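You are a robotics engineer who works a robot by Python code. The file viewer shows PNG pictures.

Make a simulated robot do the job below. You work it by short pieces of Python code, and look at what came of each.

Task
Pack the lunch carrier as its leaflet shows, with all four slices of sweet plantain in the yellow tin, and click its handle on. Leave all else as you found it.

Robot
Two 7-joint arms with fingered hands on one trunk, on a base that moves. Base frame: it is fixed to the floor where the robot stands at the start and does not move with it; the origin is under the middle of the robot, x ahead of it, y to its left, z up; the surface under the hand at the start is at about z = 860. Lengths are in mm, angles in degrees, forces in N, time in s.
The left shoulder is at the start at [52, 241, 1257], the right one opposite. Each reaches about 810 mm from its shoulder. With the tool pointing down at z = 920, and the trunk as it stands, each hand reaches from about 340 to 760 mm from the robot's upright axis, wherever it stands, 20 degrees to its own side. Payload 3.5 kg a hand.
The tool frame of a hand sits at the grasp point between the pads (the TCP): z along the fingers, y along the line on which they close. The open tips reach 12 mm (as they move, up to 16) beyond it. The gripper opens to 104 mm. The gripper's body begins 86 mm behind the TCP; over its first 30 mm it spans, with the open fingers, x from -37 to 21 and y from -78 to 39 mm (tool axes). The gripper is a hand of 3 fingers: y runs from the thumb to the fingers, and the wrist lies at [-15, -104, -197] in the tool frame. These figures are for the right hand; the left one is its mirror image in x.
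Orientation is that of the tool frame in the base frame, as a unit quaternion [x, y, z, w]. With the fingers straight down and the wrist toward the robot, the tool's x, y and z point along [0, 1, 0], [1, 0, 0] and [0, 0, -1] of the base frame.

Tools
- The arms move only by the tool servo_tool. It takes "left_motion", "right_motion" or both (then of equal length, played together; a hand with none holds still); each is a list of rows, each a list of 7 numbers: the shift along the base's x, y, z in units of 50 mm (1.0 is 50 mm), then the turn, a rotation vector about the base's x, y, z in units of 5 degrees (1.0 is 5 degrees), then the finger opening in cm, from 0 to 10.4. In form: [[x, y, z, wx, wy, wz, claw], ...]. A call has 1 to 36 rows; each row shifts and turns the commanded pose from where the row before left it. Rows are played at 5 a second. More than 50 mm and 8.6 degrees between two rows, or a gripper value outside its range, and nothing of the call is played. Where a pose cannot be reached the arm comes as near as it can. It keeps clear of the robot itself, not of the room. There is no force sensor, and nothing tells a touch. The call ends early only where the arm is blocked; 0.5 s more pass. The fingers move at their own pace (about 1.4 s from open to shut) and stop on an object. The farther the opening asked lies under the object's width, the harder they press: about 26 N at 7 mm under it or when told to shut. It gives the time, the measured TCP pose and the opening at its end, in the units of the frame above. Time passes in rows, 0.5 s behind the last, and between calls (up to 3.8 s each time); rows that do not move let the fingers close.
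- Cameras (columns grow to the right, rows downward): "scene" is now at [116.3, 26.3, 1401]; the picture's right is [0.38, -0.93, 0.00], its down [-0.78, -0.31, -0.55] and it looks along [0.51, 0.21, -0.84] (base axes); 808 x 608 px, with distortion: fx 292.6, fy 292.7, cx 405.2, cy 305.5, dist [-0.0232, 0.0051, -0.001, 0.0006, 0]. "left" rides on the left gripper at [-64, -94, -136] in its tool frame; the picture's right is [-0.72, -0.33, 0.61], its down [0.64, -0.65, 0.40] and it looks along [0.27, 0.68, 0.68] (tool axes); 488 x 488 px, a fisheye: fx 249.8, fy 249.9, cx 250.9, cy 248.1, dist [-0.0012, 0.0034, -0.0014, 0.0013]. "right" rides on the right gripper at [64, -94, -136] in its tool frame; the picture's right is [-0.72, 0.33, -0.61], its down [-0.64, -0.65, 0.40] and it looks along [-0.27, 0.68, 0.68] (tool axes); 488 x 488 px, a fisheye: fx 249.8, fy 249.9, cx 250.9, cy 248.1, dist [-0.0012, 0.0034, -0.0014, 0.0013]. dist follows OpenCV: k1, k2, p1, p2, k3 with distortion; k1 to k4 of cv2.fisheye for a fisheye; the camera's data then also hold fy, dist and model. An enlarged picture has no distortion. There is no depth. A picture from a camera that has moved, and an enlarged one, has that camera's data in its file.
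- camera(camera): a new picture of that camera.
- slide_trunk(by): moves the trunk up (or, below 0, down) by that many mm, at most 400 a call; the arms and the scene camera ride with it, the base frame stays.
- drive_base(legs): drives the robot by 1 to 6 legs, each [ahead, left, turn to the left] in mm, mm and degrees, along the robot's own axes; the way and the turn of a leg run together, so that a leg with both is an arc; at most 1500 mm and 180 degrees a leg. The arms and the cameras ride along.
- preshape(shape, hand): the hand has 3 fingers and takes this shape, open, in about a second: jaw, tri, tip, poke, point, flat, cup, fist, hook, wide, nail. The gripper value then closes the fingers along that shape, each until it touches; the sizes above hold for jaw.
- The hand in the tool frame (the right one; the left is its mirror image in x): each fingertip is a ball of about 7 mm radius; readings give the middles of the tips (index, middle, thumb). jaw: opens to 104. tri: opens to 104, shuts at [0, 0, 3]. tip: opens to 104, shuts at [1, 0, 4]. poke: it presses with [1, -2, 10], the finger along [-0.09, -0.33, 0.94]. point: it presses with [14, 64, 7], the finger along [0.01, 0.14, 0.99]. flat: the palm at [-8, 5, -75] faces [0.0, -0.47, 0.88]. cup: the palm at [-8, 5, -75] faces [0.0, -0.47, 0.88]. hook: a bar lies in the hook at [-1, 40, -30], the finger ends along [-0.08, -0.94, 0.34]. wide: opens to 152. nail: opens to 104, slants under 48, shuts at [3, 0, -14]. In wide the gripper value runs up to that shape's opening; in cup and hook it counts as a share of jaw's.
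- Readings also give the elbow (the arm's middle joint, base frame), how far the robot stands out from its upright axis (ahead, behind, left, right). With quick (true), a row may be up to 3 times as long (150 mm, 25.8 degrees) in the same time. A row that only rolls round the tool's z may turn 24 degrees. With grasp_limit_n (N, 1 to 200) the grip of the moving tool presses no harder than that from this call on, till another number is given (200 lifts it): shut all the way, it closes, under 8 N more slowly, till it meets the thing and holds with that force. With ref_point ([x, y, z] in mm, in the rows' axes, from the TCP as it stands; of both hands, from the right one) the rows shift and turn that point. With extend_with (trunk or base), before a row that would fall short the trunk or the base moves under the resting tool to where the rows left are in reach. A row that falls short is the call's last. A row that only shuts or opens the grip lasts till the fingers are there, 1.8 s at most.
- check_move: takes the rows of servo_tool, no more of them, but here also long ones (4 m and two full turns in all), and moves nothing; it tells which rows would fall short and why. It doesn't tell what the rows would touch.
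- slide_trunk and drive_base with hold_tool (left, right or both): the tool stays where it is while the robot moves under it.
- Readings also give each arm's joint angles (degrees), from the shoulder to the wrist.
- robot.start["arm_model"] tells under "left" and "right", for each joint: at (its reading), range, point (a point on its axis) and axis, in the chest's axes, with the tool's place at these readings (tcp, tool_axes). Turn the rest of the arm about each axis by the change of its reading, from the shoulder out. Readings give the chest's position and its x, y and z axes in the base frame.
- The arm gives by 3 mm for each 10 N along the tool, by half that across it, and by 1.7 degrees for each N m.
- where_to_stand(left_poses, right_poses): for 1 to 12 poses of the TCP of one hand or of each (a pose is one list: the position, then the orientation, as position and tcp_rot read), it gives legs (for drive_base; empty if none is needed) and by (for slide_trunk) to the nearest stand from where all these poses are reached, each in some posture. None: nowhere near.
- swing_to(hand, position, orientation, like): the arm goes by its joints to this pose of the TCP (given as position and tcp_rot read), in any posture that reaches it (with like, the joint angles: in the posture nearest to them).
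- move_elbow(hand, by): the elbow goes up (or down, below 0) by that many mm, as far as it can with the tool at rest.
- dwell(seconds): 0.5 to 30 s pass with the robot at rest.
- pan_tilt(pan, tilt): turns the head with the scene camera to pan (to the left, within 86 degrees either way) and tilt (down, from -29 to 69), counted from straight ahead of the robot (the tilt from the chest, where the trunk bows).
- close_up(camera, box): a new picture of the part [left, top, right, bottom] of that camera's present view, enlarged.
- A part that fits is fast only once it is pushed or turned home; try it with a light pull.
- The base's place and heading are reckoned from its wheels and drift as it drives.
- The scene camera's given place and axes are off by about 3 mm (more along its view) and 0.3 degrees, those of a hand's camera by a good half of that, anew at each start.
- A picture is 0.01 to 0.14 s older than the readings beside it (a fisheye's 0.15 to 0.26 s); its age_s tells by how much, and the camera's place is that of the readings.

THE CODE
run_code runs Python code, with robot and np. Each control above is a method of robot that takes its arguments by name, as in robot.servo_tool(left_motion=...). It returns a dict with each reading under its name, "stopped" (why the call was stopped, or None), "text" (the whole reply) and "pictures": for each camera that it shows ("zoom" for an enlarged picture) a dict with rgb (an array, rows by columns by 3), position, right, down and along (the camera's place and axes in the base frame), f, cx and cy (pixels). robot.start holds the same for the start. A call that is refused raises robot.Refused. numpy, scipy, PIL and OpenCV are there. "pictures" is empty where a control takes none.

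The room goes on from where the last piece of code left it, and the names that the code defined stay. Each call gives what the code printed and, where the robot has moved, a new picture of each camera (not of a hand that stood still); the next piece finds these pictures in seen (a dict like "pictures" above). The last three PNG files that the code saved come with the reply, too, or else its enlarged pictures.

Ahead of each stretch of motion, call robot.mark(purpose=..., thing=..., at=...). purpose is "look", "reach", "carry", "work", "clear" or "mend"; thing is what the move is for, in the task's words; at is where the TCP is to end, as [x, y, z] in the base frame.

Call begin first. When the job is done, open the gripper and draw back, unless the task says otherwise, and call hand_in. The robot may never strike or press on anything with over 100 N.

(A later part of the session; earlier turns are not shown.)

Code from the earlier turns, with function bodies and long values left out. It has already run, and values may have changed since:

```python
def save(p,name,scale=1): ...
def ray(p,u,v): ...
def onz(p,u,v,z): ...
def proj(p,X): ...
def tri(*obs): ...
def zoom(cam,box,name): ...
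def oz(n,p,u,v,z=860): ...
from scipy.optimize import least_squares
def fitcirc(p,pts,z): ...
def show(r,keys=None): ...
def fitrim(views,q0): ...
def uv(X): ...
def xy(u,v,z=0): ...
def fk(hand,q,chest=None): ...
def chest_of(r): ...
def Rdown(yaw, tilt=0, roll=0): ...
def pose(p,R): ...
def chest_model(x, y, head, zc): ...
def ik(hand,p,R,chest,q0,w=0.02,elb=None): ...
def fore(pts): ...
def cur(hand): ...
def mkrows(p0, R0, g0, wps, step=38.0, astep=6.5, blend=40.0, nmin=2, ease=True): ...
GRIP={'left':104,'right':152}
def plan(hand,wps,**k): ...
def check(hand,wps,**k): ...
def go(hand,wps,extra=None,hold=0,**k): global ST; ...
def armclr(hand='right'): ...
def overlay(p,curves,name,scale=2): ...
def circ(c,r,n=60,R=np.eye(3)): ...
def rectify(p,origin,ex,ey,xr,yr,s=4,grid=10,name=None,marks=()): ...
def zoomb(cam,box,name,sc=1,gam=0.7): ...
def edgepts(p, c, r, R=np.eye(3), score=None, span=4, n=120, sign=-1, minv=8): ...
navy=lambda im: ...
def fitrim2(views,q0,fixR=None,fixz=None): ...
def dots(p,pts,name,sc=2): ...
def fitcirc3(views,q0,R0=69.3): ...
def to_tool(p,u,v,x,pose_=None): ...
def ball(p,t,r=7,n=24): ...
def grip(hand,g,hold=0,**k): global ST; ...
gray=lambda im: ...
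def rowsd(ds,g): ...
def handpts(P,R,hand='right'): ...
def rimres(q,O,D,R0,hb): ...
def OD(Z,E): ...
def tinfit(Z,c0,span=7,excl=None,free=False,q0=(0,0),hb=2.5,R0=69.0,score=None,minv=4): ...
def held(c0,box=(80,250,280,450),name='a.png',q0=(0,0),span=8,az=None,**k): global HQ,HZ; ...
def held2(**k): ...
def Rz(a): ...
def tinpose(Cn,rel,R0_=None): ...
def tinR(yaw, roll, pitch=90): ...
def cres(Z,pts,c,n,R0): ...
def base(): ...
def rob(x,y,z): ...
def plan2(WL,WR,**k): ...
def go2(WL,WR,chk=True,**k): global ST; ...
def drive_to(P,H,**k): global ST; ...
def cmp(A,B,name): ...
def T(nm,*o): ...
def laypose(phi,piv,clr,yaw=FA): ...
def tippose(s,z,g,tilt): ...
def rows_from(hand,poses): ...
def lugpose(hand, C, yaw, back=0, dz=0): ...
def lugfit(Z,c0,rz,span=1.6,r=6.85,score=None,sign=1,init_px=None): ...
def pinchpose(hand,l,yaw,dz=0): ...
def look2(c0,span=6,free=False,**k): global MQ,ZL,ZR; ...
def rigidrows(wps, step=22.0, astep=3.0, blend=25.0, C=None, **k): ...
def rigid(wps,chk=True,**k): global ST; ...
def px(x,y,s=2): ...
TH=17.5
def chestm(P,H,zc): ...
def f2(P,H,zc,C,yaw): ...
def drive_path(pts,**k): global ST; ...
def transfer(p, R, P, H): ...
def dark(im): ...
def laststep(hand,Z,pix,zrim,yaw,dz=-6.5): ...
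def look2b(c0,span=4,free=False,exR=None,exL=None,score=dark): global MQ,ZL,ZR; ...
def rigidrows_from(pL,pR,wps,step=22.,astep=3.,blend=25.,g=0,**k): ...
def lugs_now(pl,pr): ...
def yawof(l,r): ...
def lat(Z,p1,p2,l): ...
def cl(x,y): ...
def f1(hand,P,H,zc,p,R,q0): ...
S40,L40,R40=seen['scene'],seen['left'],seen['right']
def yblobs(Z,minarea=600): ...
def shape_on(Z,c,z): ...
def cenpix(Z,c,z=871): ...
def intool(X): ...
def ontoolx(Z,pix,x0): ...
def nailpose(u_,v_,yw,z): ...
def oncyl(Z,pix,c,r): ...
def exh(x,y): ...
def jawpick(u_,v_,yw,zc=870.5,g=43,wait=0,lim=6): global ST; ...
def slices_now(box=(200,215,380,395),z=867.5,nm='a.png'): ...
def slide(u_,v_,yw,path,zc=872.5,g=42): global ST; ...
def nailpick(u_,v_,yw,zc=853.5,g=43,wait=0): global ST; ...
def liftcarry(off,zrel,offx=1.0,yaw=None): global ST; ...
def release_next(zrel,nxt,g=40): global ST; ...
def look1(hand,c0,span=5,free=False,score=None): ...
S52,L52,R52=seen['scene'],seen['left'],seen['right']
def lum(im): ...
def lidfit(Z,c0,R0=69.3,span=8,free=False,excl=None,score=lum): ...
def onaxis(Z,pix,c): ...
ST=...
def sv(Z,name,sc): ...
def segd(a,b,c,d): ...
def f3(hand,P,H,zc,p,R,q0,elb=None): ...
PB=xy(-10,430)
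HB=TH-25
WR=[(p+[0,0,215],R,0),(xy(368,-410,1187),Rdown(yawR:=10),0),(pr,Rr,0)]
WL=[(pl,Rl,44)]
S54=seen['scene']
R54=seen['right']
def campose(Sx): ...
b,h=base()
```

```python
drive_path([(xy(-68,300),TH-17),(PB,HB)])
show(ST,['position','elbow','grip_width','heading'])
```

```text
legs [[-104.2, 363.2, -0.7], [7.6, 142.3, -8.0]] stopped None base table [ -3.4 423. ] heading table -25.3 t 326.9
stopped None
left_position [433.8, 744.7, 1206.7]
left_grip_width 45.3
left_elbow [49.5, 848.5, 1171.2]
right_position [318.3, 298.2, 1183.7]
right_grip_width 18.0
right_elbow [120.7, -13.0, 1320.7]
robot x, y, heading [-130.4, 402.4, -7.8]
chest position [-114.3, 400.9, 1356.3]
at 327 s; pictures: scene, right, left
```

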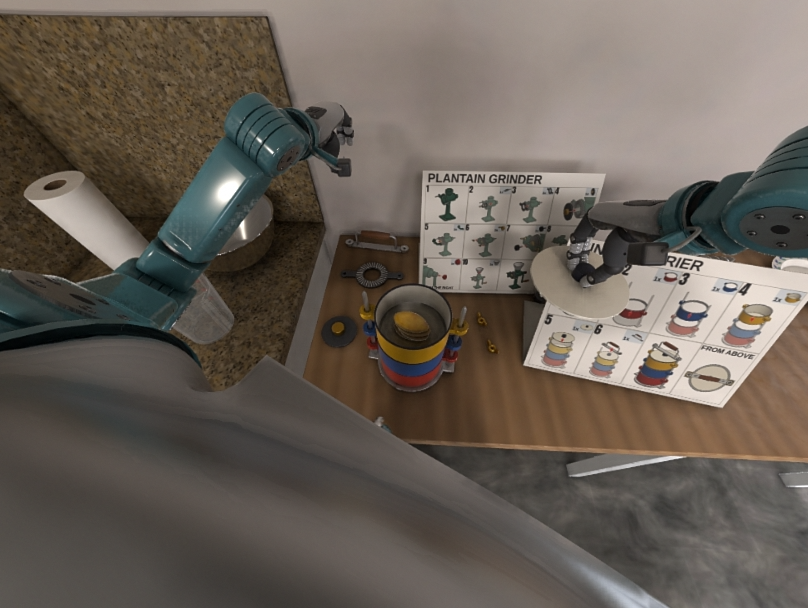

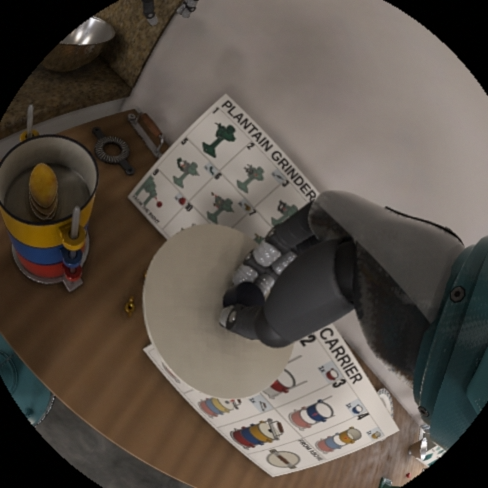

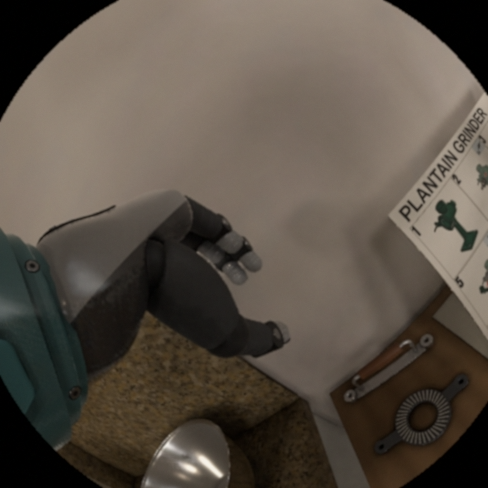

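```python
S55=seen['scene']; R55=seen['right']; L55=seen['left']
Zs=zoomb('scene',[345,265,485,370],'s.png',1.3)
c0=onz(S55,413,317,1070); print(uv(c0))
qs,E=tinfit(Zs,c0,span=9,hb=3.7); print(uv(qs[:3])); dots(Zs,E,'s.png',1.3)
Zr=zoomb('right',[0,95,150,245],'a.png',2)
c1=onz(R55,47,181,1061); print(uv(c1))
qr,E=tinfit(Zr,c1,span=9,hb=3.7); print(uv(qr[:3])); dots(Zr,E,'a.png',2)
p,R=cur('right')
Zl=zoomb('right',[130,215,320,405],'b.png',2)
ql,E=lidfit(Zl,p+R@np.array([-2,-1.6,14]),free=False); print(R.T@(ql[:3]-p)); dots(Zl,E,'b.png',2)
```

```text
[ 374.3  423.9 1070. ]
rim [ 236.3  519.5 1070.1    0.     0. ] [0.05, 0.1, 0.19] 118
[ 381.6  424.4 1070.1]
[ 381.6  416.9 1061. ]
rim [ 239.6  524.1 1061.5    0.     0. ] [0.1, 0.27, 0.52] 108
[ 386.2  427.8 1061.5]
lid [ 319.7  294.9 1170.4    0.     0. ] [0.17, 0.49, 1.3] 75
[-3.5 -0.3 13.3]
at 327 s; pictures: s.png, a.png, b.png
```

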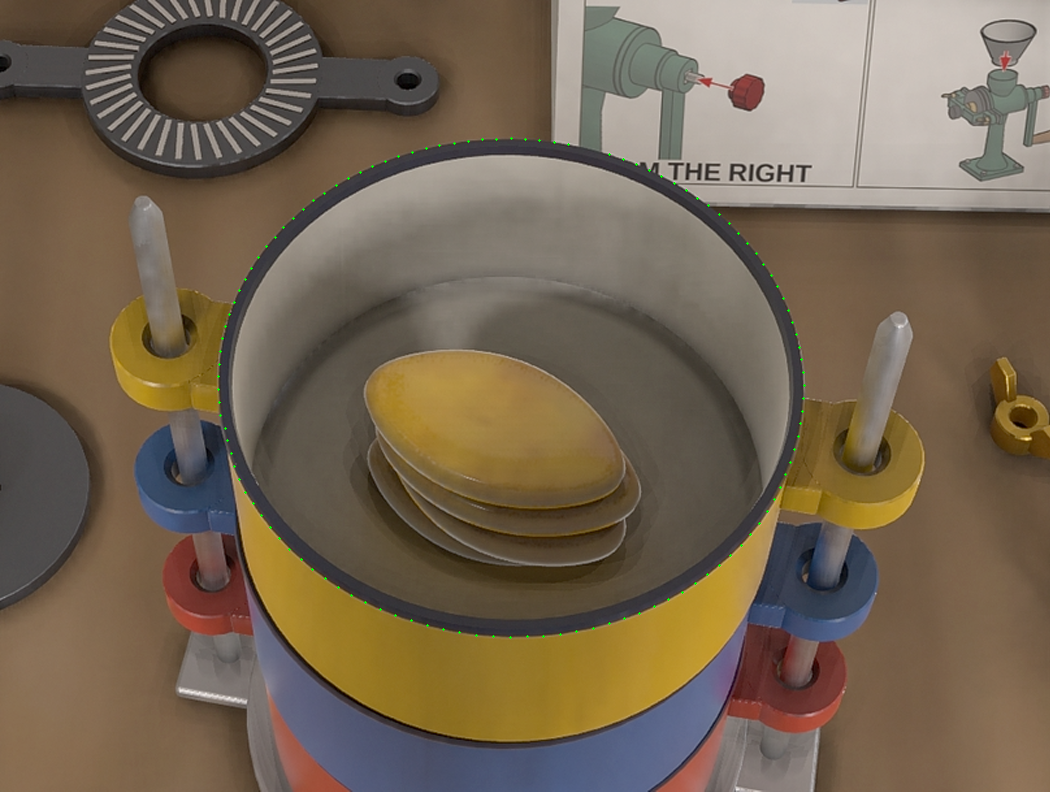

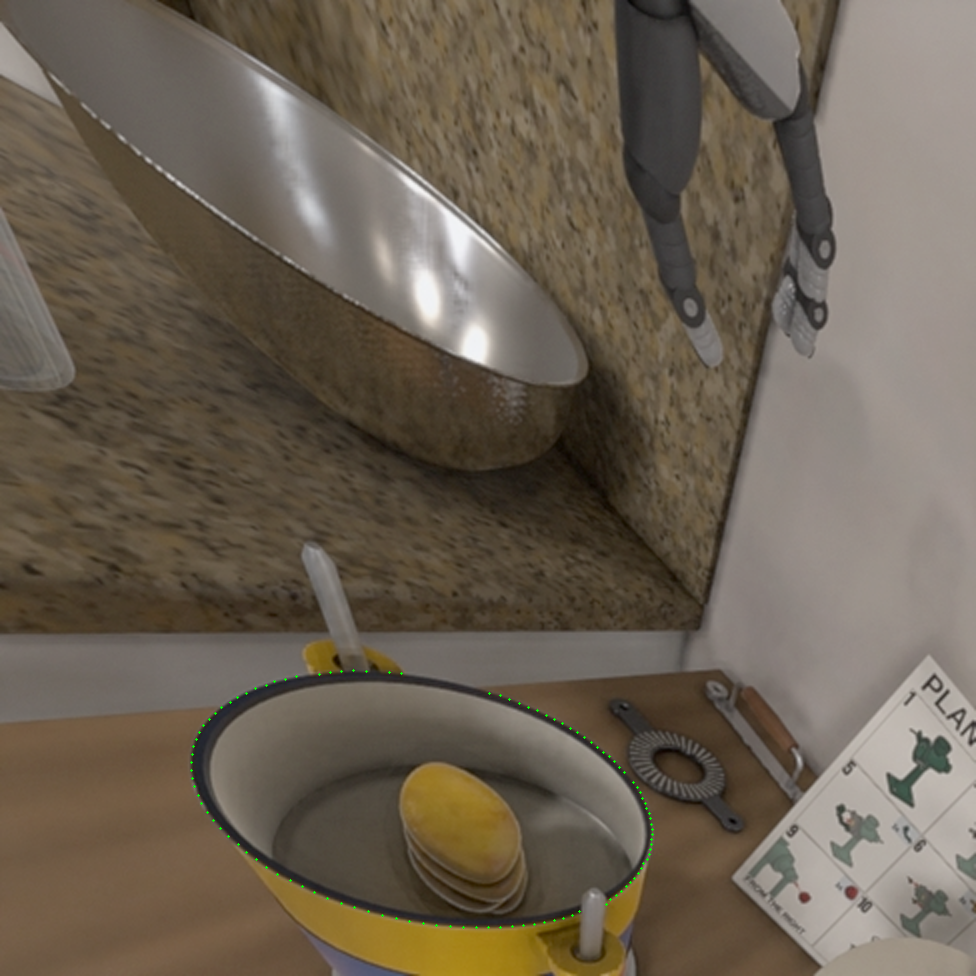

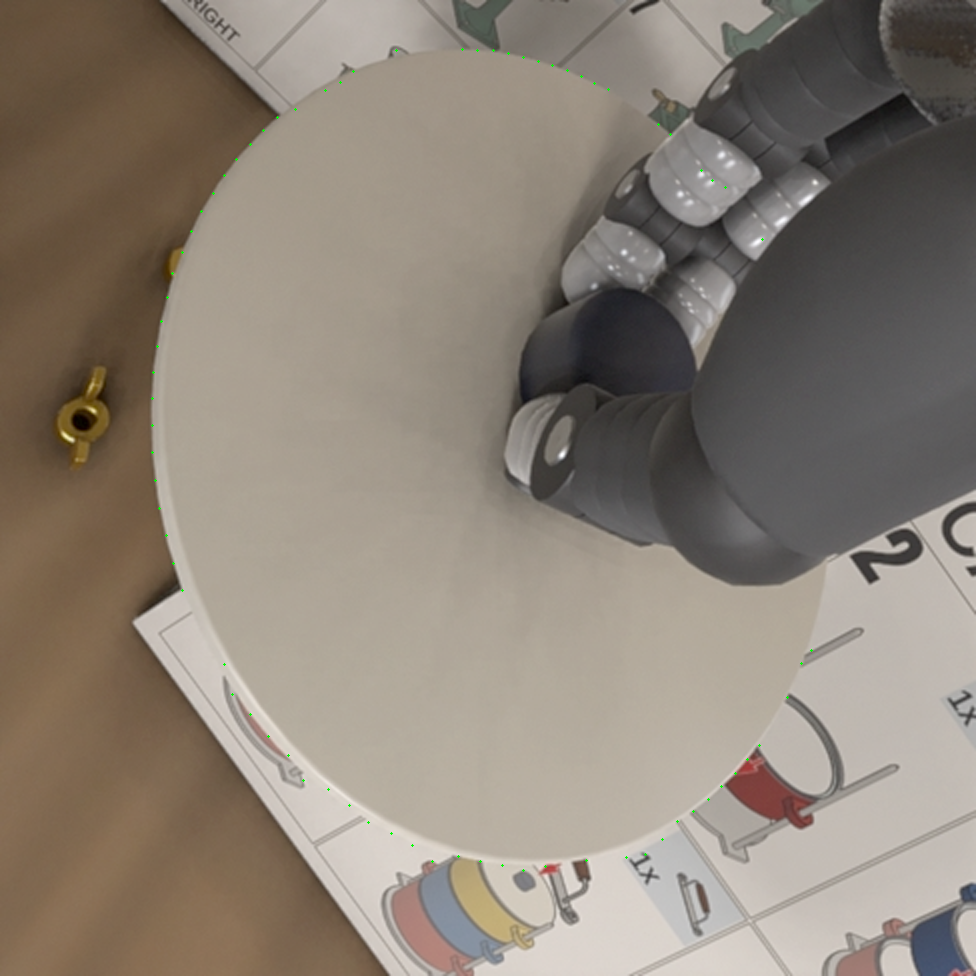

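```python
p,R=cur('right')
LT=np.array([-2.5,-1,14.])
RL=Rdown(TH+62)
C=np.array([239.,523.,1061.])
def lidtcp(c,dz): return c+np.array([0,0,dz])-RL@LT
W=[(lidtcp(C,92),RL,0),(lidtcp(C,32),RL,0)]
print(f3('right',*base(),1356,W[-1][0],RL,ST['right_joint angles']))
c=check('right',W,blend=25)
if 'every row' in c['text']: go('right',W,blend=25)
```

```text
r e0 [76, 0, -81, 93, 71, -62, 3] sh [-68, 190, 1355] elb [206, 91, 1269] wr [348, 330, 1304] rod 276
12 rows: every row is in reach
right fingertips at the last pose, as now bent (base frame): [[235.0, 539.0, 1105.0], [251.0, 538.0, 1104.0], [234.0, 507.0, 1105.0]]
stopped None | pos [ 236.6  523.5 1108. ] err [-0.1 -0.9  1. ] rot err [-0.  -0.2  0.2] grip 16.7 
 joints [75.9, -0.3, -82.2, 91.4, 72.4, -60.9, 2.0] elbow [163.2, 147.5, 1274.4] tips [[5.2, 12.5, 3.8], [-11.2, 17.4, 3.6], [0.4, -16.1, 2.7]] chest [-114.1, 400.3, 1355.0]
at 330 s; pictures: scene, right
```

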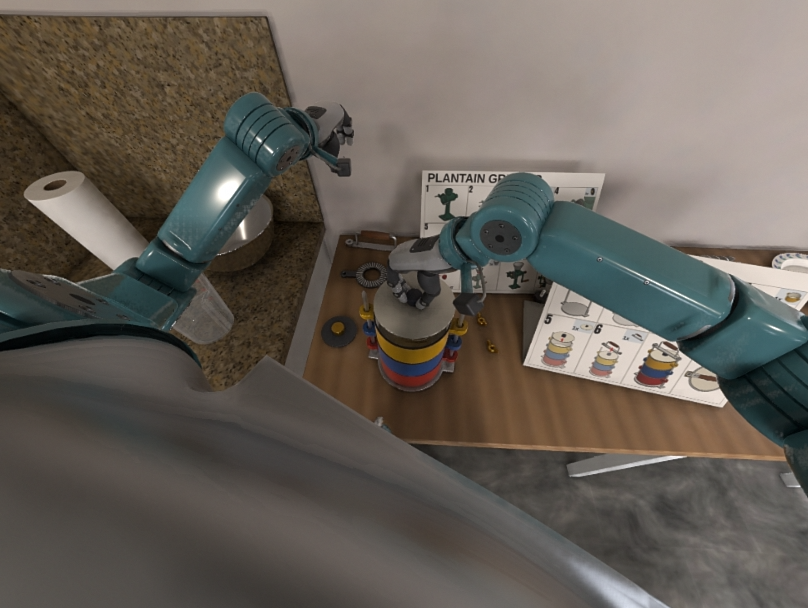

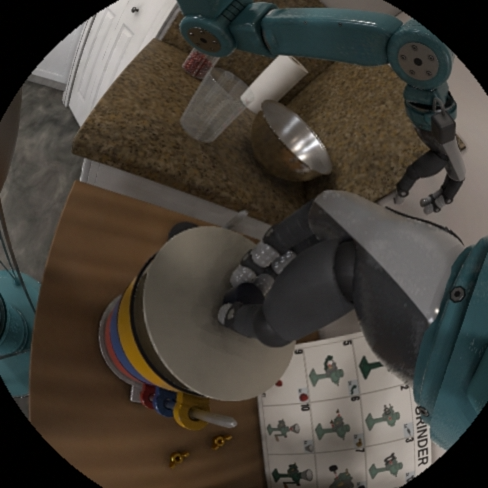

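```python
Zs2=zoomb('scene',[345,265,485,370],'s0.png',1.3)
p,R=cur('right')
q2,E=lidfit(Zs2,qs[:3]+[0,0,32],span=7,excl=lambda x,y:y<300 and 250<x<600); dots(Zs2,E,'s.png',1.3)
print('lid-rim (scene)',q2[:3]-qs[:3])
Zl=zoomb('right',[105,210,320,425],'b0.png',2)
ql,E=lidfit(Zl,p+R@LT,span=4); print(R.T@(ql[:3]-p),ql[:3]-C); 
dots(Zl,list(E)+list(proj(Zl,[C+[69.4*np.cos(a),69.4*np.sin(a),-1.2] for a in np.radians(np.arange(0,360,5))])),'b.png',2)
```

```text
lid [ 241.9  519.9 1095.7    0.     0. ] [0.16, 0.33, 1.2] 78
lid-rim (scene) [ 5.6  0.4 25.6]
lid [ 240.3  521.1 1092.2    0.     0. ] [0.23, 0.58, 1.61] 76
[-4.  -1.7 15.8] [ 1.3 -1.9 31.2]
at 330 s; pictures: s.png, b0.png, b.png
```

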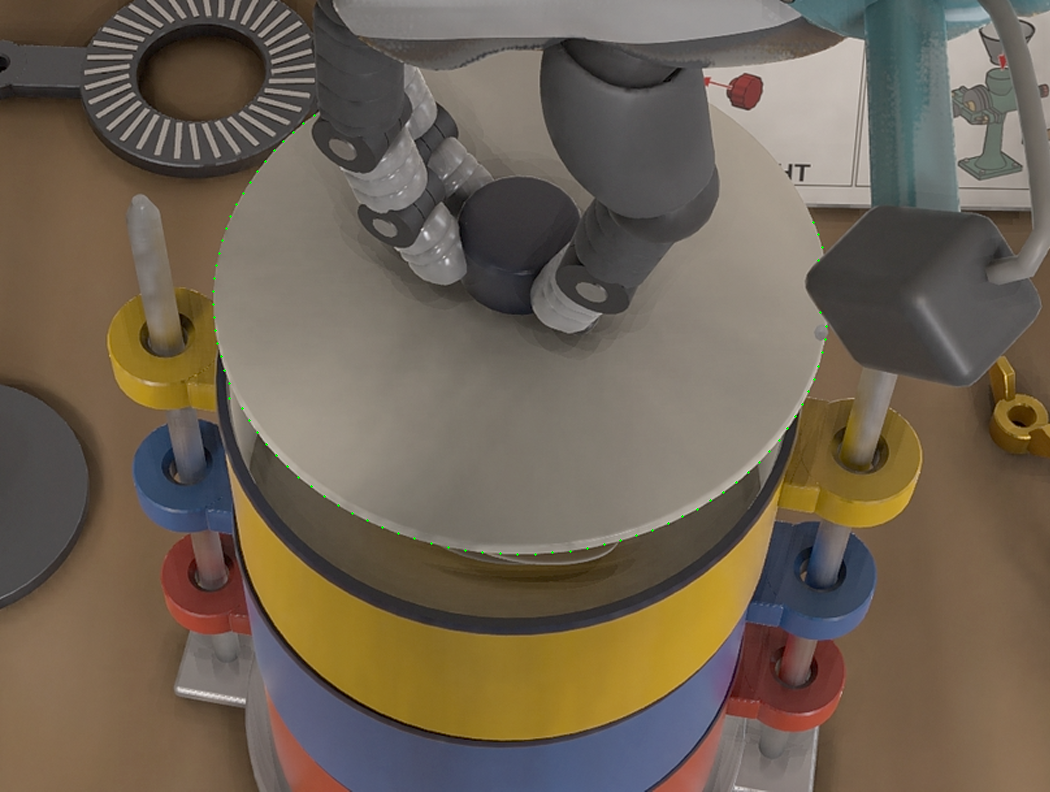

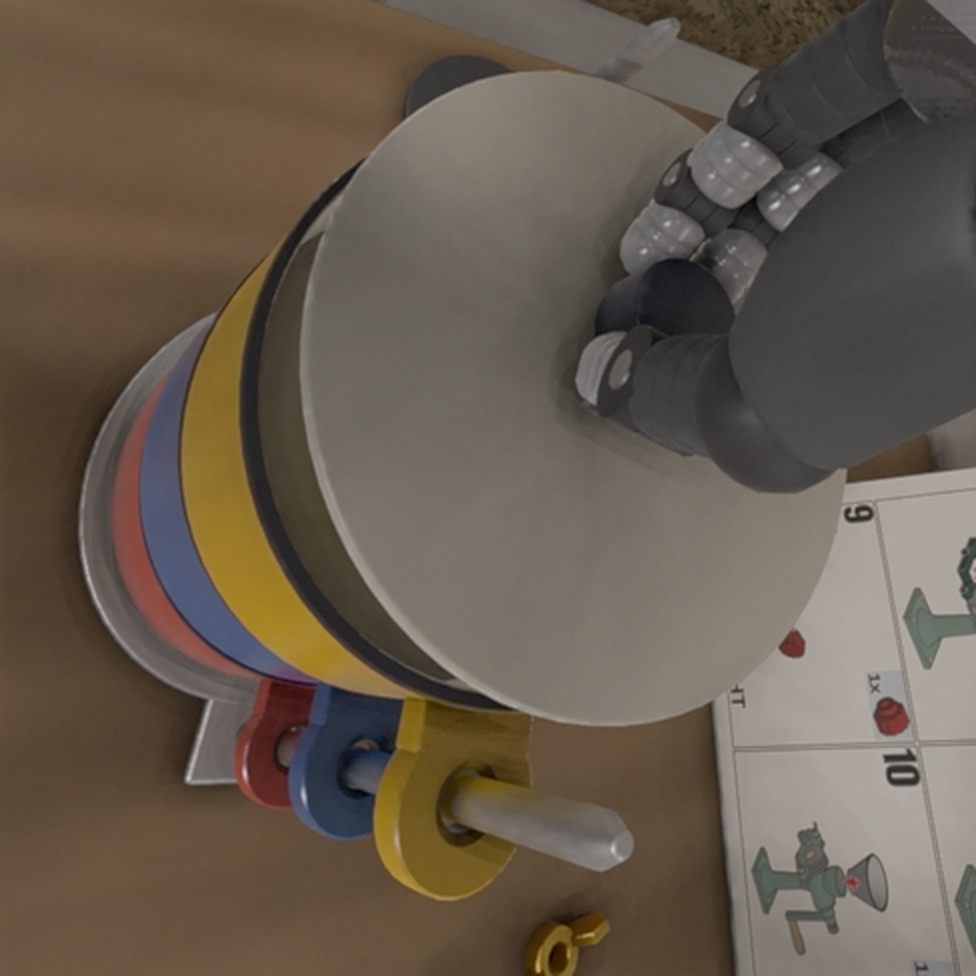

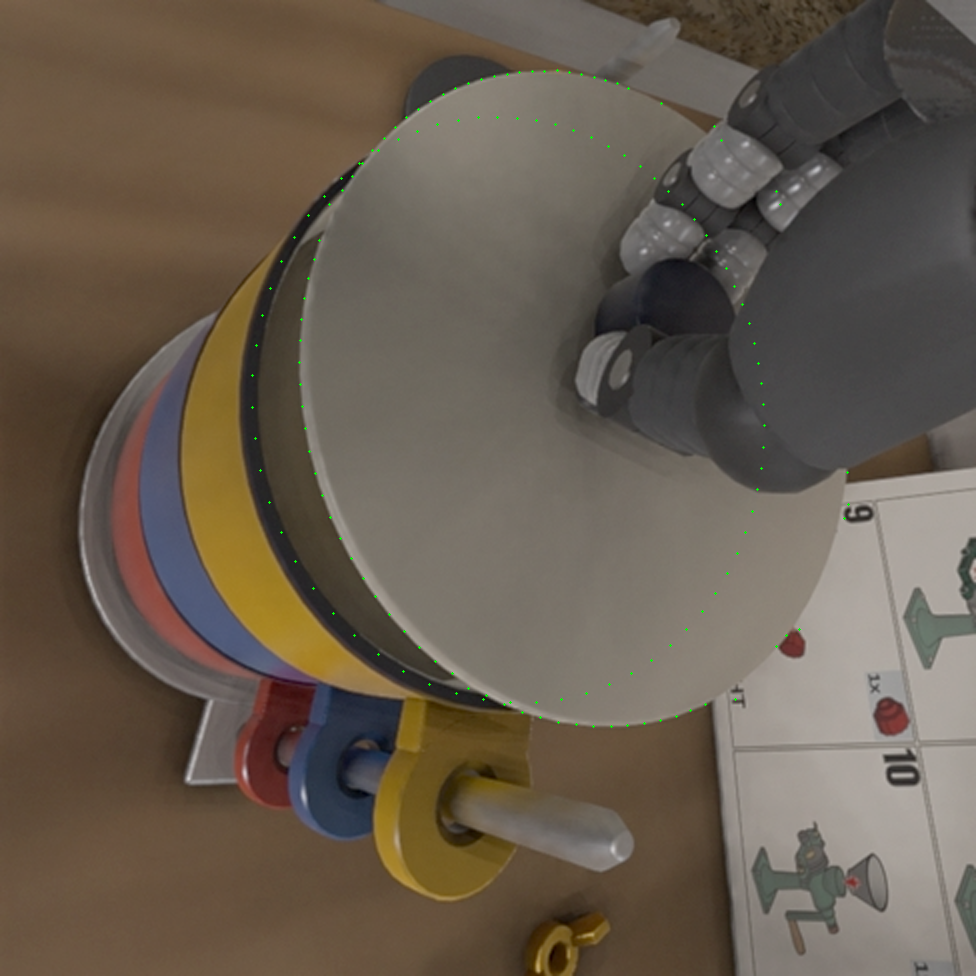

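```python
def arcpts(Z,c,R0,score,span,keep):
    E=edgepts(Z,c,R0,R=np.eye(3),score=score,span=span,minv=4)
    return np.array([e for e in E if keep(e[0],e[1])])
Ers=arcpts(Zs2,qs[:3]-[0,0,1.2],69.4,navy,2.5,lambda x,y:y>400/1.3)
Err=arcpts(Zl,C+[-1.5,0,-1.2],69.4,navy,3.5,lambda x,y:x<240 and y>95 and (x<175 or y>300))
Els=arcpts(Zs2,q2[:3],69.3,lum,2.,lambda x,y:not(y<110/1.3 or (y<300 and 260<x<590)))
Elr=arcpts(Zl,ql[:3],69.3,lum,2.,lambda x,y:not(x>335 and y<245))
dots(Zs2,list(Ers)+list(Els),'s.png',1.3); dots(Zl,list(Err)+list(Elr),'b.png',2)
A=[OD(Zs2,Ers),OD(Zl,Err),OD(Zs2,Els),OD(Zl,Elr)]
def res(x,free):
    cs=x[:3]; cr=x[3:6]; d=x[6:9]; Rl_=x[9]; t=x[10:12]*free
    return np.r_[rimres(np.r_[cs,0,0],*A[0],69.0,3.7),rimres(np.r_[cr,0,0],*A[1],69.0,3.7),rimres(np.r_[cs+d,t],*A[2],Rl_,2.0),rimres(np.r_[cr+d,t],*A[3],Rl_,2.0),(cs[2]-1070.1)*1,(cr[2]-1061.5)*.5,x[10:12]*.01]
for free in (0,1):
    s=least_squares(res,np.r_[qs[:3],C,2,0,30,69,0,0],loss='cauchy',f_scale=.2,args=(free,)); print(s.x.round(1),np.percentile(abs(s.fun),[50,80,95]).round(2))
```

```text
[ 236.3  519.6 1070.1  237.2  520.6 1063.7    1.6   -0.9   31.3   68.2    0.     0. ] [0.1 0.2 1. ]
[ 236.2  519.5 1070.1  237.3  521.6 1061.5    2.1   -1.1   31.7   68.9   -1.3   -0. ] [0.1 0.2 0.5]
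at 330 s; pictures: s.png, b.png
```

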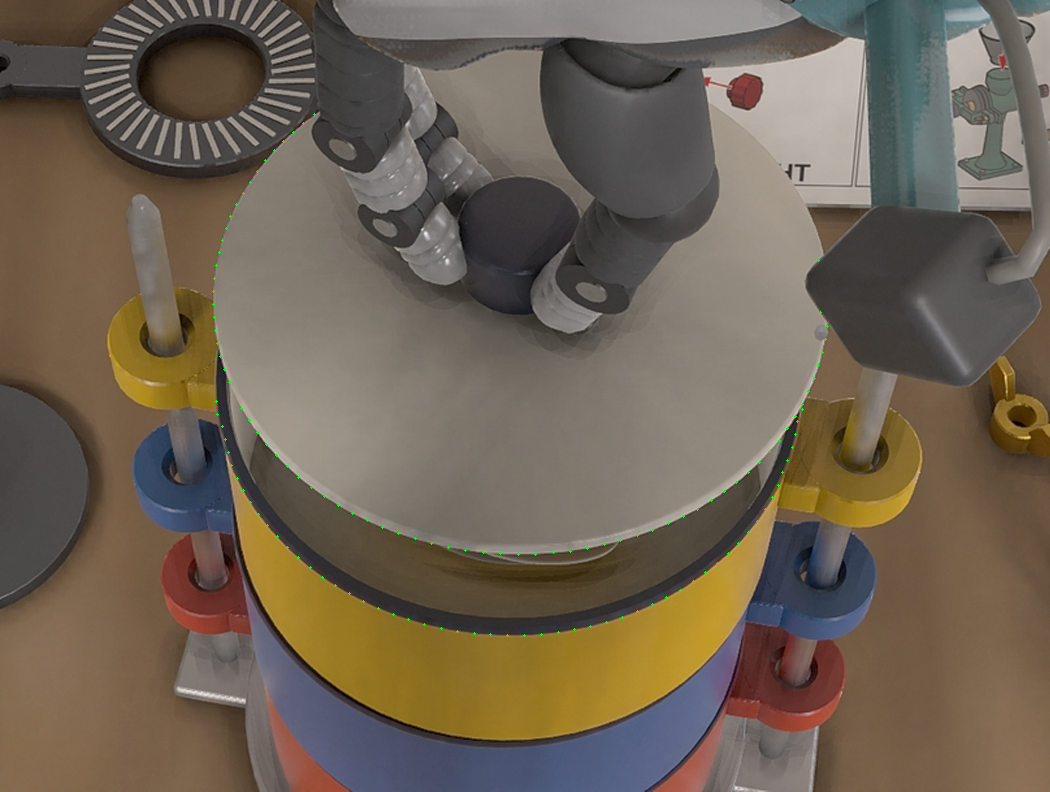

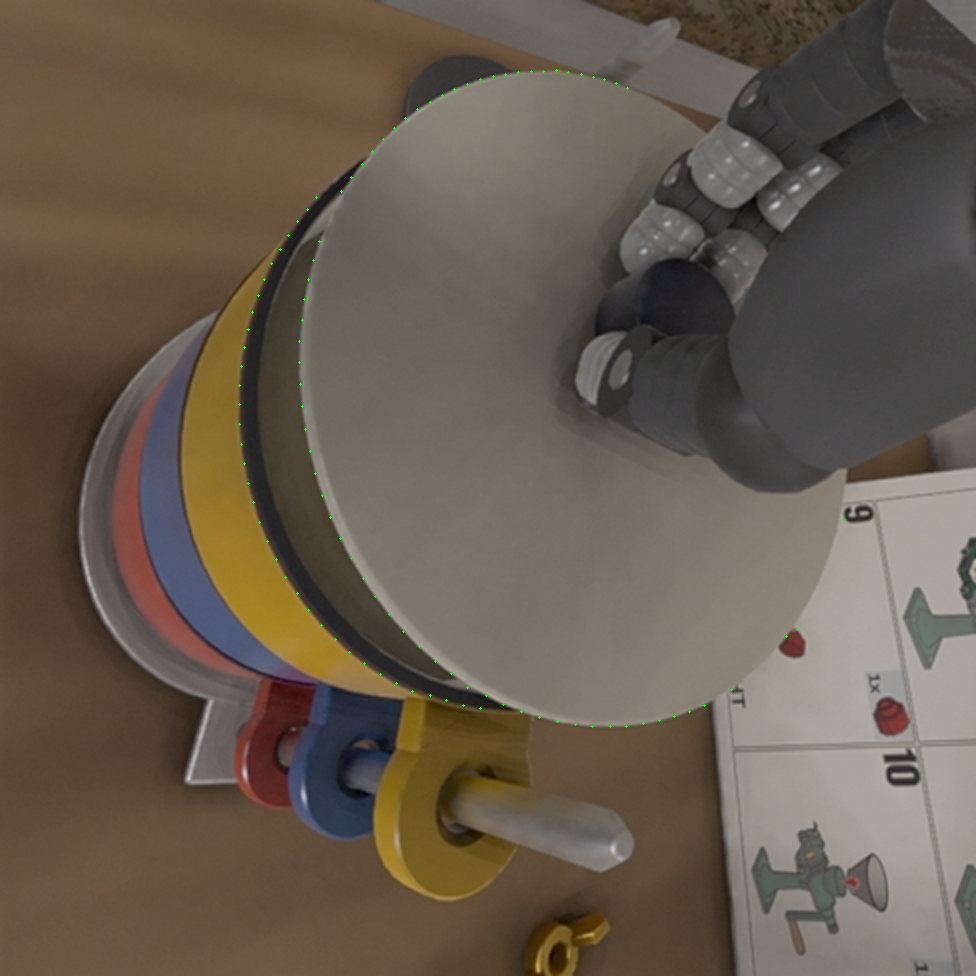

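```python
rows=rowsd([(-1.4,.6,-10),(-.5,.3,-8),(0,0,-5),(0,0,-3.5),(0,0,-2.5)],0); rows[0][3]=.9/5
ST=robot.servo_tool(right_motion=rows); show(ST,['right_pos','right_grip','right_tcp'])
def lidrel(d0):
    global Zs2,Zl
    Zs2=zoomb('scene',[345,265,485,370],'s.png',1.3); Zl=zoomb('right',[105,210,320,425],'b.png',2)
lidrel(0)
```

```text
stopped None
right_position [233.8, 524.8, 1079.7]
right_tcp_rot [0.091, 0.996, 0.008, -0.002]
right_grip_width 16.7
at 332 s; pictures: scene, right, s.png, b.png
```

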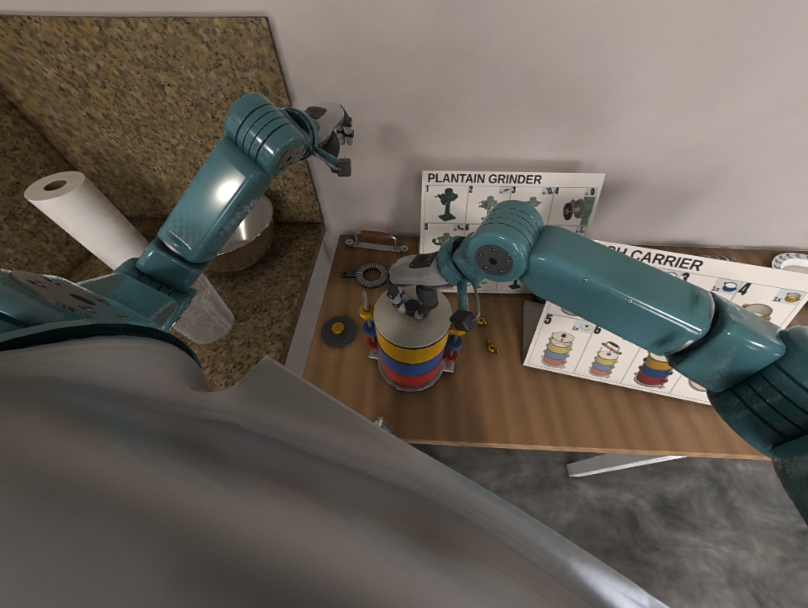

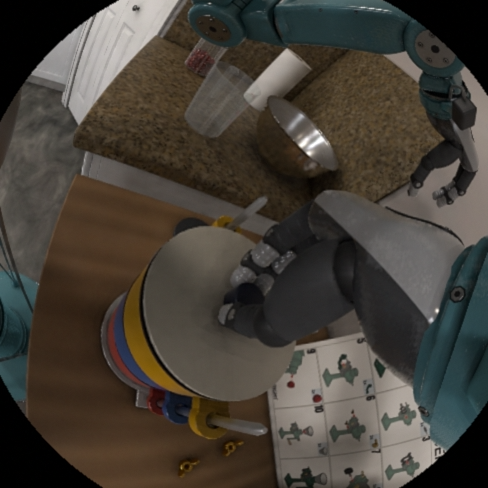

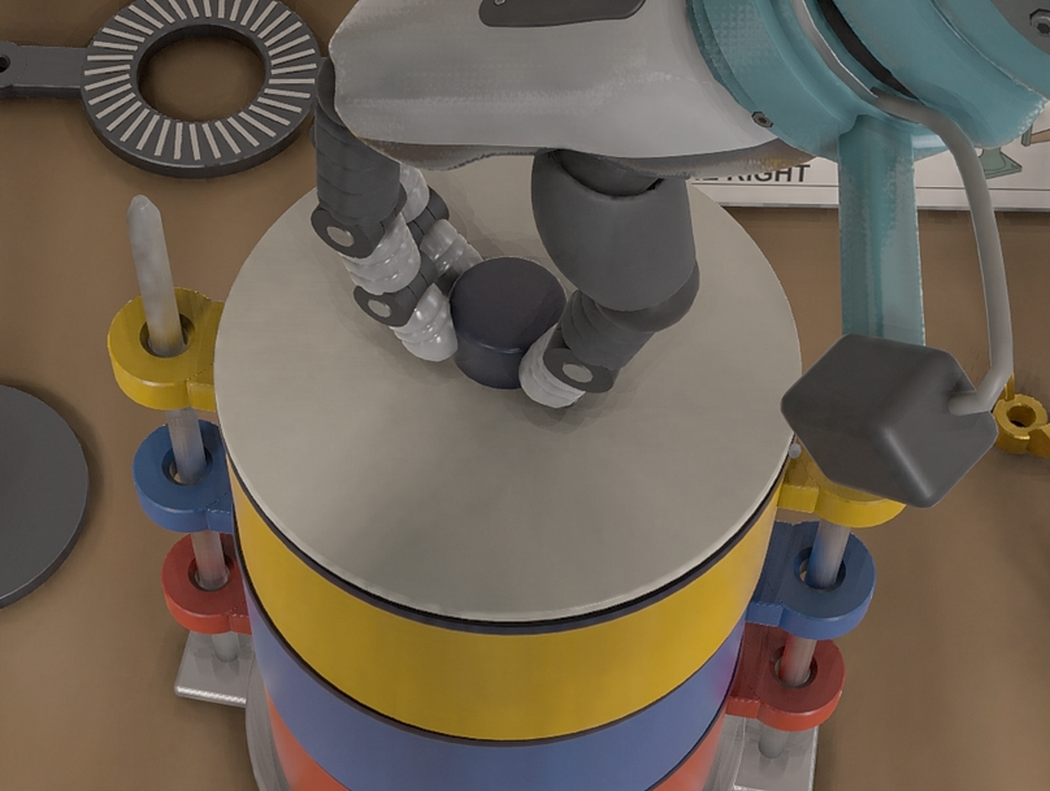

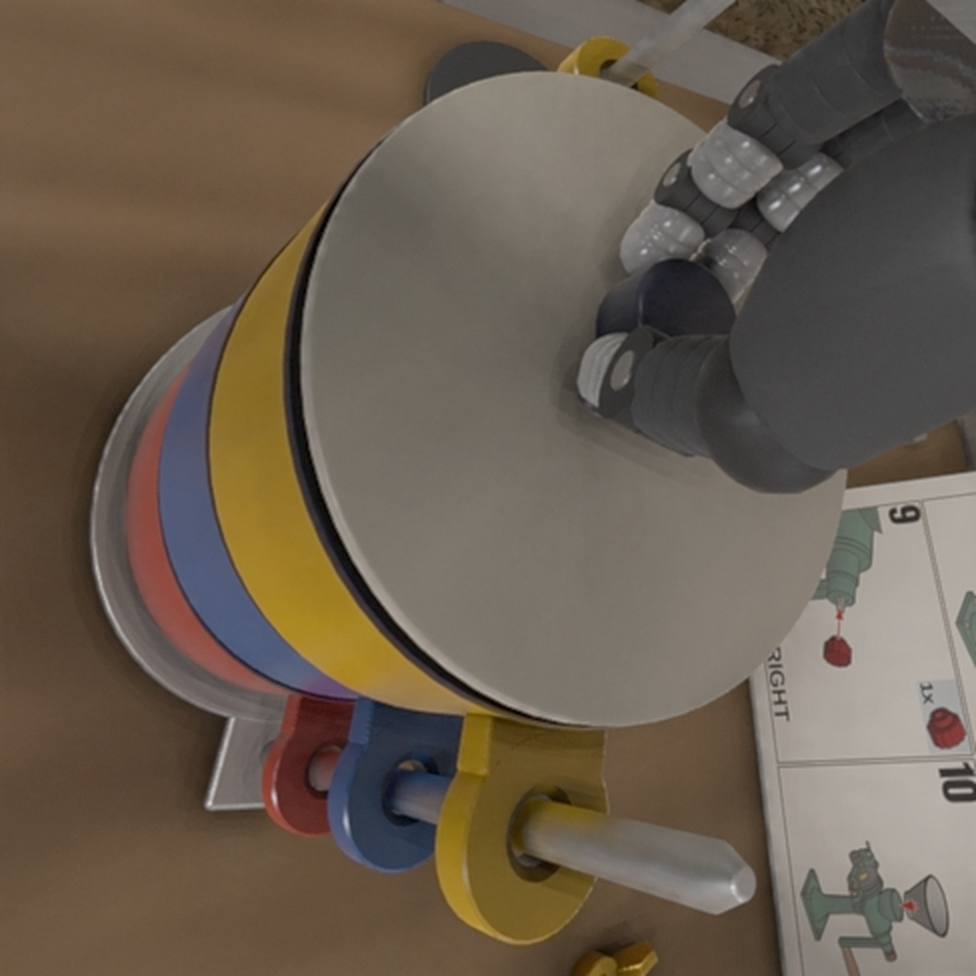

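```python
robot.mark(purpose='clear',thing='lid',at=[float(x) for x in xy(360,270,1150)])
ST=robot.servo_tool(right_motion=[[0,0,-1/50,0,0,0,0],[0,0,0,0,0,0,4.4]]); GRIP['right']=44
p,R=cur('right')
W=[(p+[0,0,65],R,44),(xy(370,265,1155),Rdown(TH+10),44)]
c=check('right',W,blend=25)
if 'every row' in c['text']: go('right',W,blend=25)
```

```text
12 rows: every row is in reach
right fingertips at the last pose, as now bent (base frame): [[297.0, 382.0, 1151.0], [305.0, 367.0, 1151.0], [247.0, 349.0, 1152.0]]
stopped None | pos [ 274.7  364.  1155.1] err [1.5 0.  0.1] rot err [-0.2 -0.3 -0. ] grip 43.6 
 joints [79.5, 22.1, -77.6, 118.1, 51.6, -82.1, 57.2] elbow [143.2, 33.2, 1296.3] tips [[5.5, 29.4, 4.3], [-10.6, 28.6, 4.1], [-0.1, -31.4, 2.4]] chest [-114.2, 400.3, 1355.0]
at 336 s; pictures: scene, right
```

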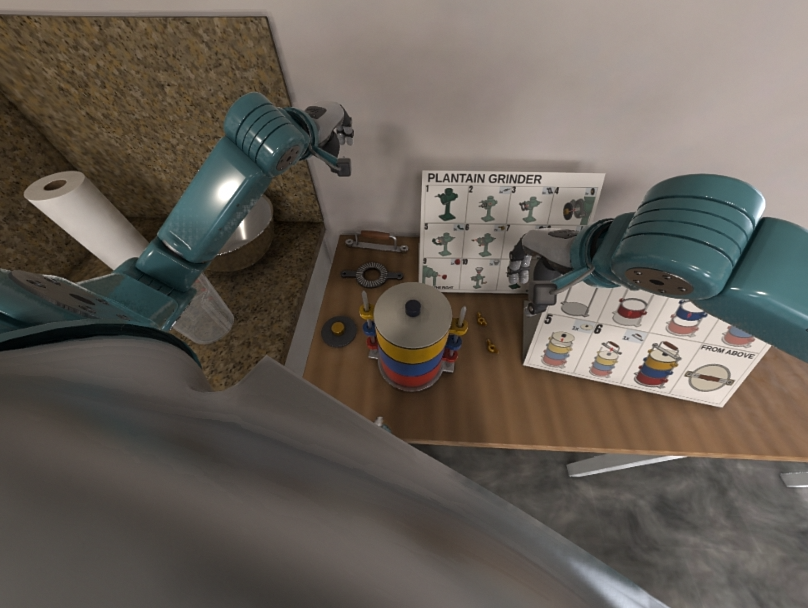

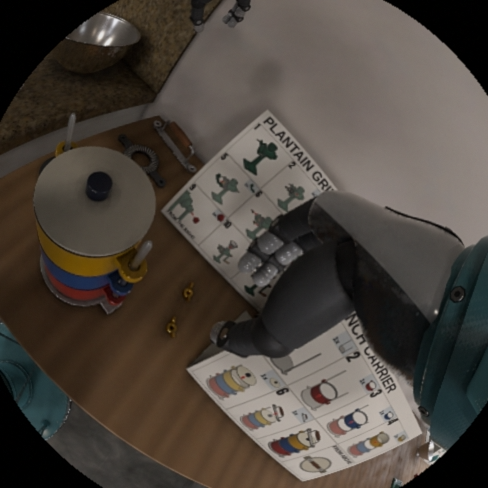

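```python
S56=seen['scene']; R56=seen['right']
Z56c=zoomb('scene',[345,265,485,370],'s0.png',1.3)
q2,E=lidfit(Z56c,qs[:3]+[0,0,2],span=4,R0=69.0,free=True); print(q2[:3]-qs[:3])
Z56s=zoomb('scene',[335,212,415,272],'s.png',1.3)
Z56l=zoomb('left',[330,310,450,430],'a.png',2)
Z56r=zoomb('right',[125,95,225,195],'b.png',2)
```

```text
lid [ 237.   519.5 1072.     0.    -0.4] [0.03, 0.06, 0.12] 112
[0.7 0.1 1.9]
at 336 s; pictures: s.png, a.png, b.png
```

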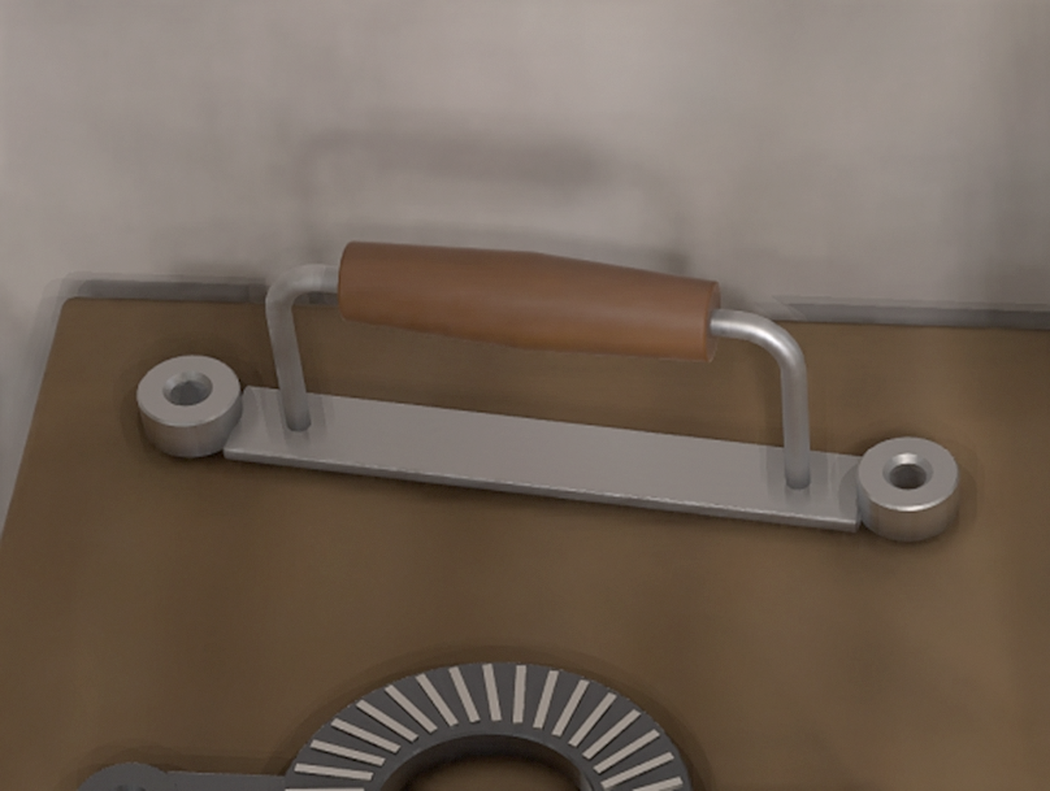

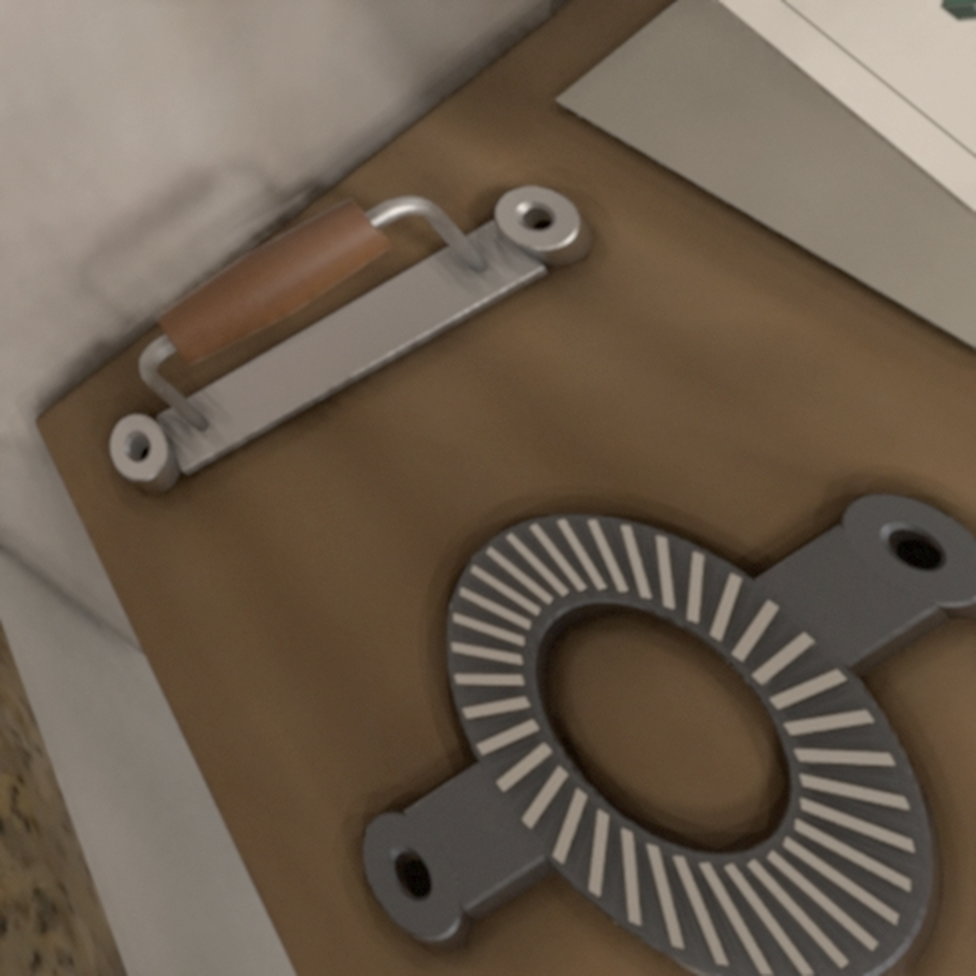

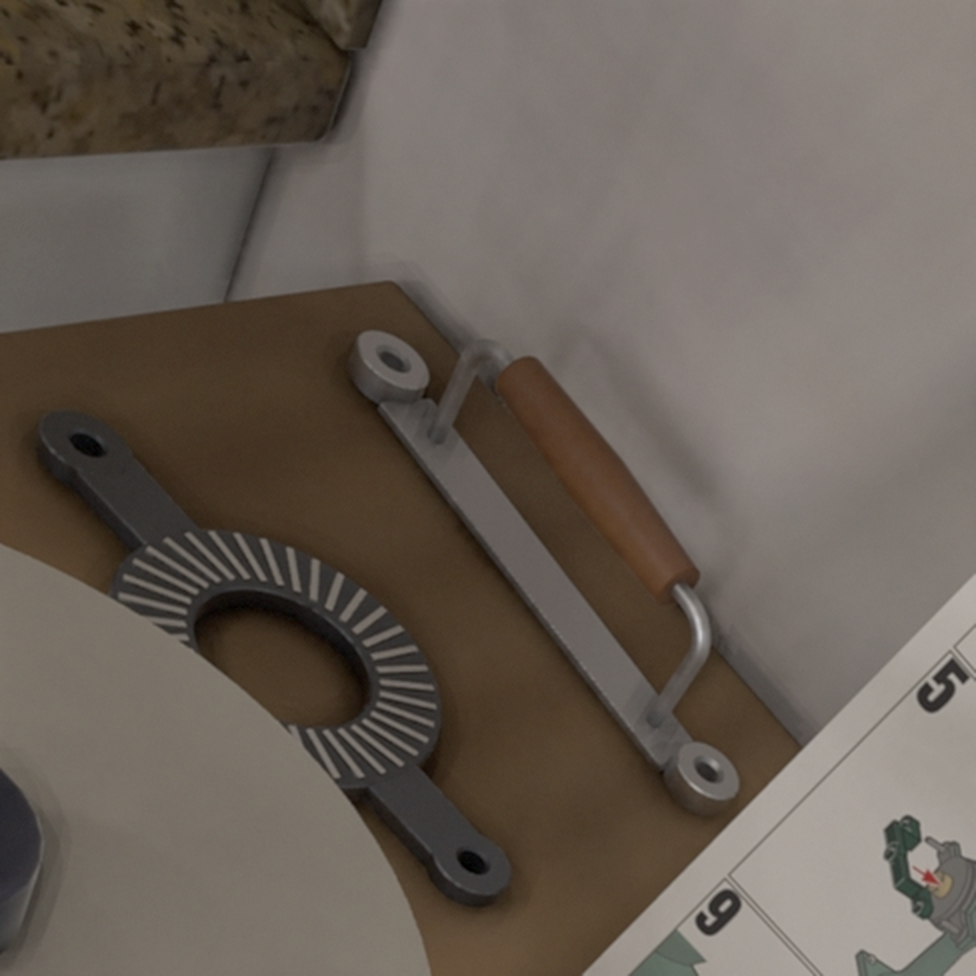

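```python
s=1.3
O={'ringL':((189,389),(137,449),(393,360)),'ringR':((908,471),(537,216),(709,769)),
   'gripL':((346,280),(176,343),(516,369)),'gripR':((713,321),(372,222),(682,586)),
   'postL':((298,425),(201,423),(436,437)),'postR':((798,484),(479,264),(656,718))}
HH={}
for k,(a,b_,c) in O.items():
    HH[k]=T(k,(Z56l,*px(*b_)),(Z56r,*px(*c))); T('   3cam',(Z56s,*px(*a,s)),(Z56l,*px(*b_)),(Z56r,*px(*c)))
print(np.linalg.norm(HH['ringL']-HH['ringR']),yawof(HH['ringL'],HH['ringR'])-TH)
print('wall',T('corner',(Z56l,*px(37,420)),(Z56r,*px(394,282))))
```

```text
ringL [533.5 845.  869.1] table [762.9 645.5 869.1] [2.8, 2.8]
   3cam [531.7 841.4 873.8] table [760.1 642.6 873.8] [2.6, 4.1, 1.9]
ringR [570.4 674.6 870.6] table [746.8 471.8 870.6] [2.0, 2.0]
   3cam [570.2 673.6 873. ] table [746.3 471.  873. ] [2.7, 3.4, 0.9]
gripL [538.7 798.6 914.4] table [753.9 599.7 914.4] [2.4, 2.4]
   3cam [537.8 796.7 917. ] table [752.5 598.1 917. ] [2.1, 3.5, 1.5]
gripR [560.6 717.4 910.9] table [750.4 515.7 910.9] [2.7, 2.7]
   3cam [560.3 716.5 912.8] table [749.8 514.8 912.8] [2.2, 3.8, 1.7]
postL [539.3 818.8 863.3] table [760.5 618.7 863.3] [2.4, 2.4]
   3cam [538.2 816.6 866.3] table [758.9 617.  866.3] [1.9, 3.3, 1.6]
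postR [564.1 699.9 865.7] table [748.4 497.9 865.7] [2.4, 2.4]
   3cam [564.  698.9 867. ] table [748. 497. 867.] [1.8, 3.3, 1.5]
174.38811086701236 -5.276755033386657
corner [561.8 894.4 858.2] table [804.7 684.1 858.2] [2.7, 2.7]
wall [561.8 894.4 858.2]
at 336 s; pictures: none, as the robot has not moved
```

```python
G=(HH['gripL']+HH['gripR'])/2; RH=Rdown(TH-5.5,30)
robot.mark(purpose='reach',thing='handle',at=[float(x) for x in G])
W=[(G-RH[:,2]*85,RH,44)]
print(uv(W[0][0]),f3('left',*base(),1355,W[0][0],RH,ST['left_joint angles']))
c=check('left',W)
if 'every row' in c['text']:
    go('left',W); print(uv(ST['left_elbow']))
```

```text
[709.9 561.7 986.2] l e0 [15, 30, -7, 88, -9, -38, 44] sh [139, 624, 1354] elb [275, 724, 1102] wr [523, 595, 1105] rod 133
8 rows: every row is in reach
left fingertips at the last pose, as now bent (base frame): [[536.0, 749.0, 997.0], [531.0, 766.0, 997.0], [483.0, 744.0, 968.0]]
stopped None | pos [508.2 747.5 987.3] err [ 0.1 -1.7  1.1] rot err [ 0.   0.2 -0.2] grip 45.3 
 joints [15.2, 30.7, -8.6, 85.6, -8.3, -37.0, 44.2] elbow [43.5, 772.3, 1106.4] tips [[-5.5, 30.3, 4.6], [10.6, 28.9, 3.9], [-0.2, -30.0, 3.5]] chest [-114.2, 400.3, 1355.5]
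[ 273.7  723.5 1106.4]
at 338 s; pictures: scene, left
```

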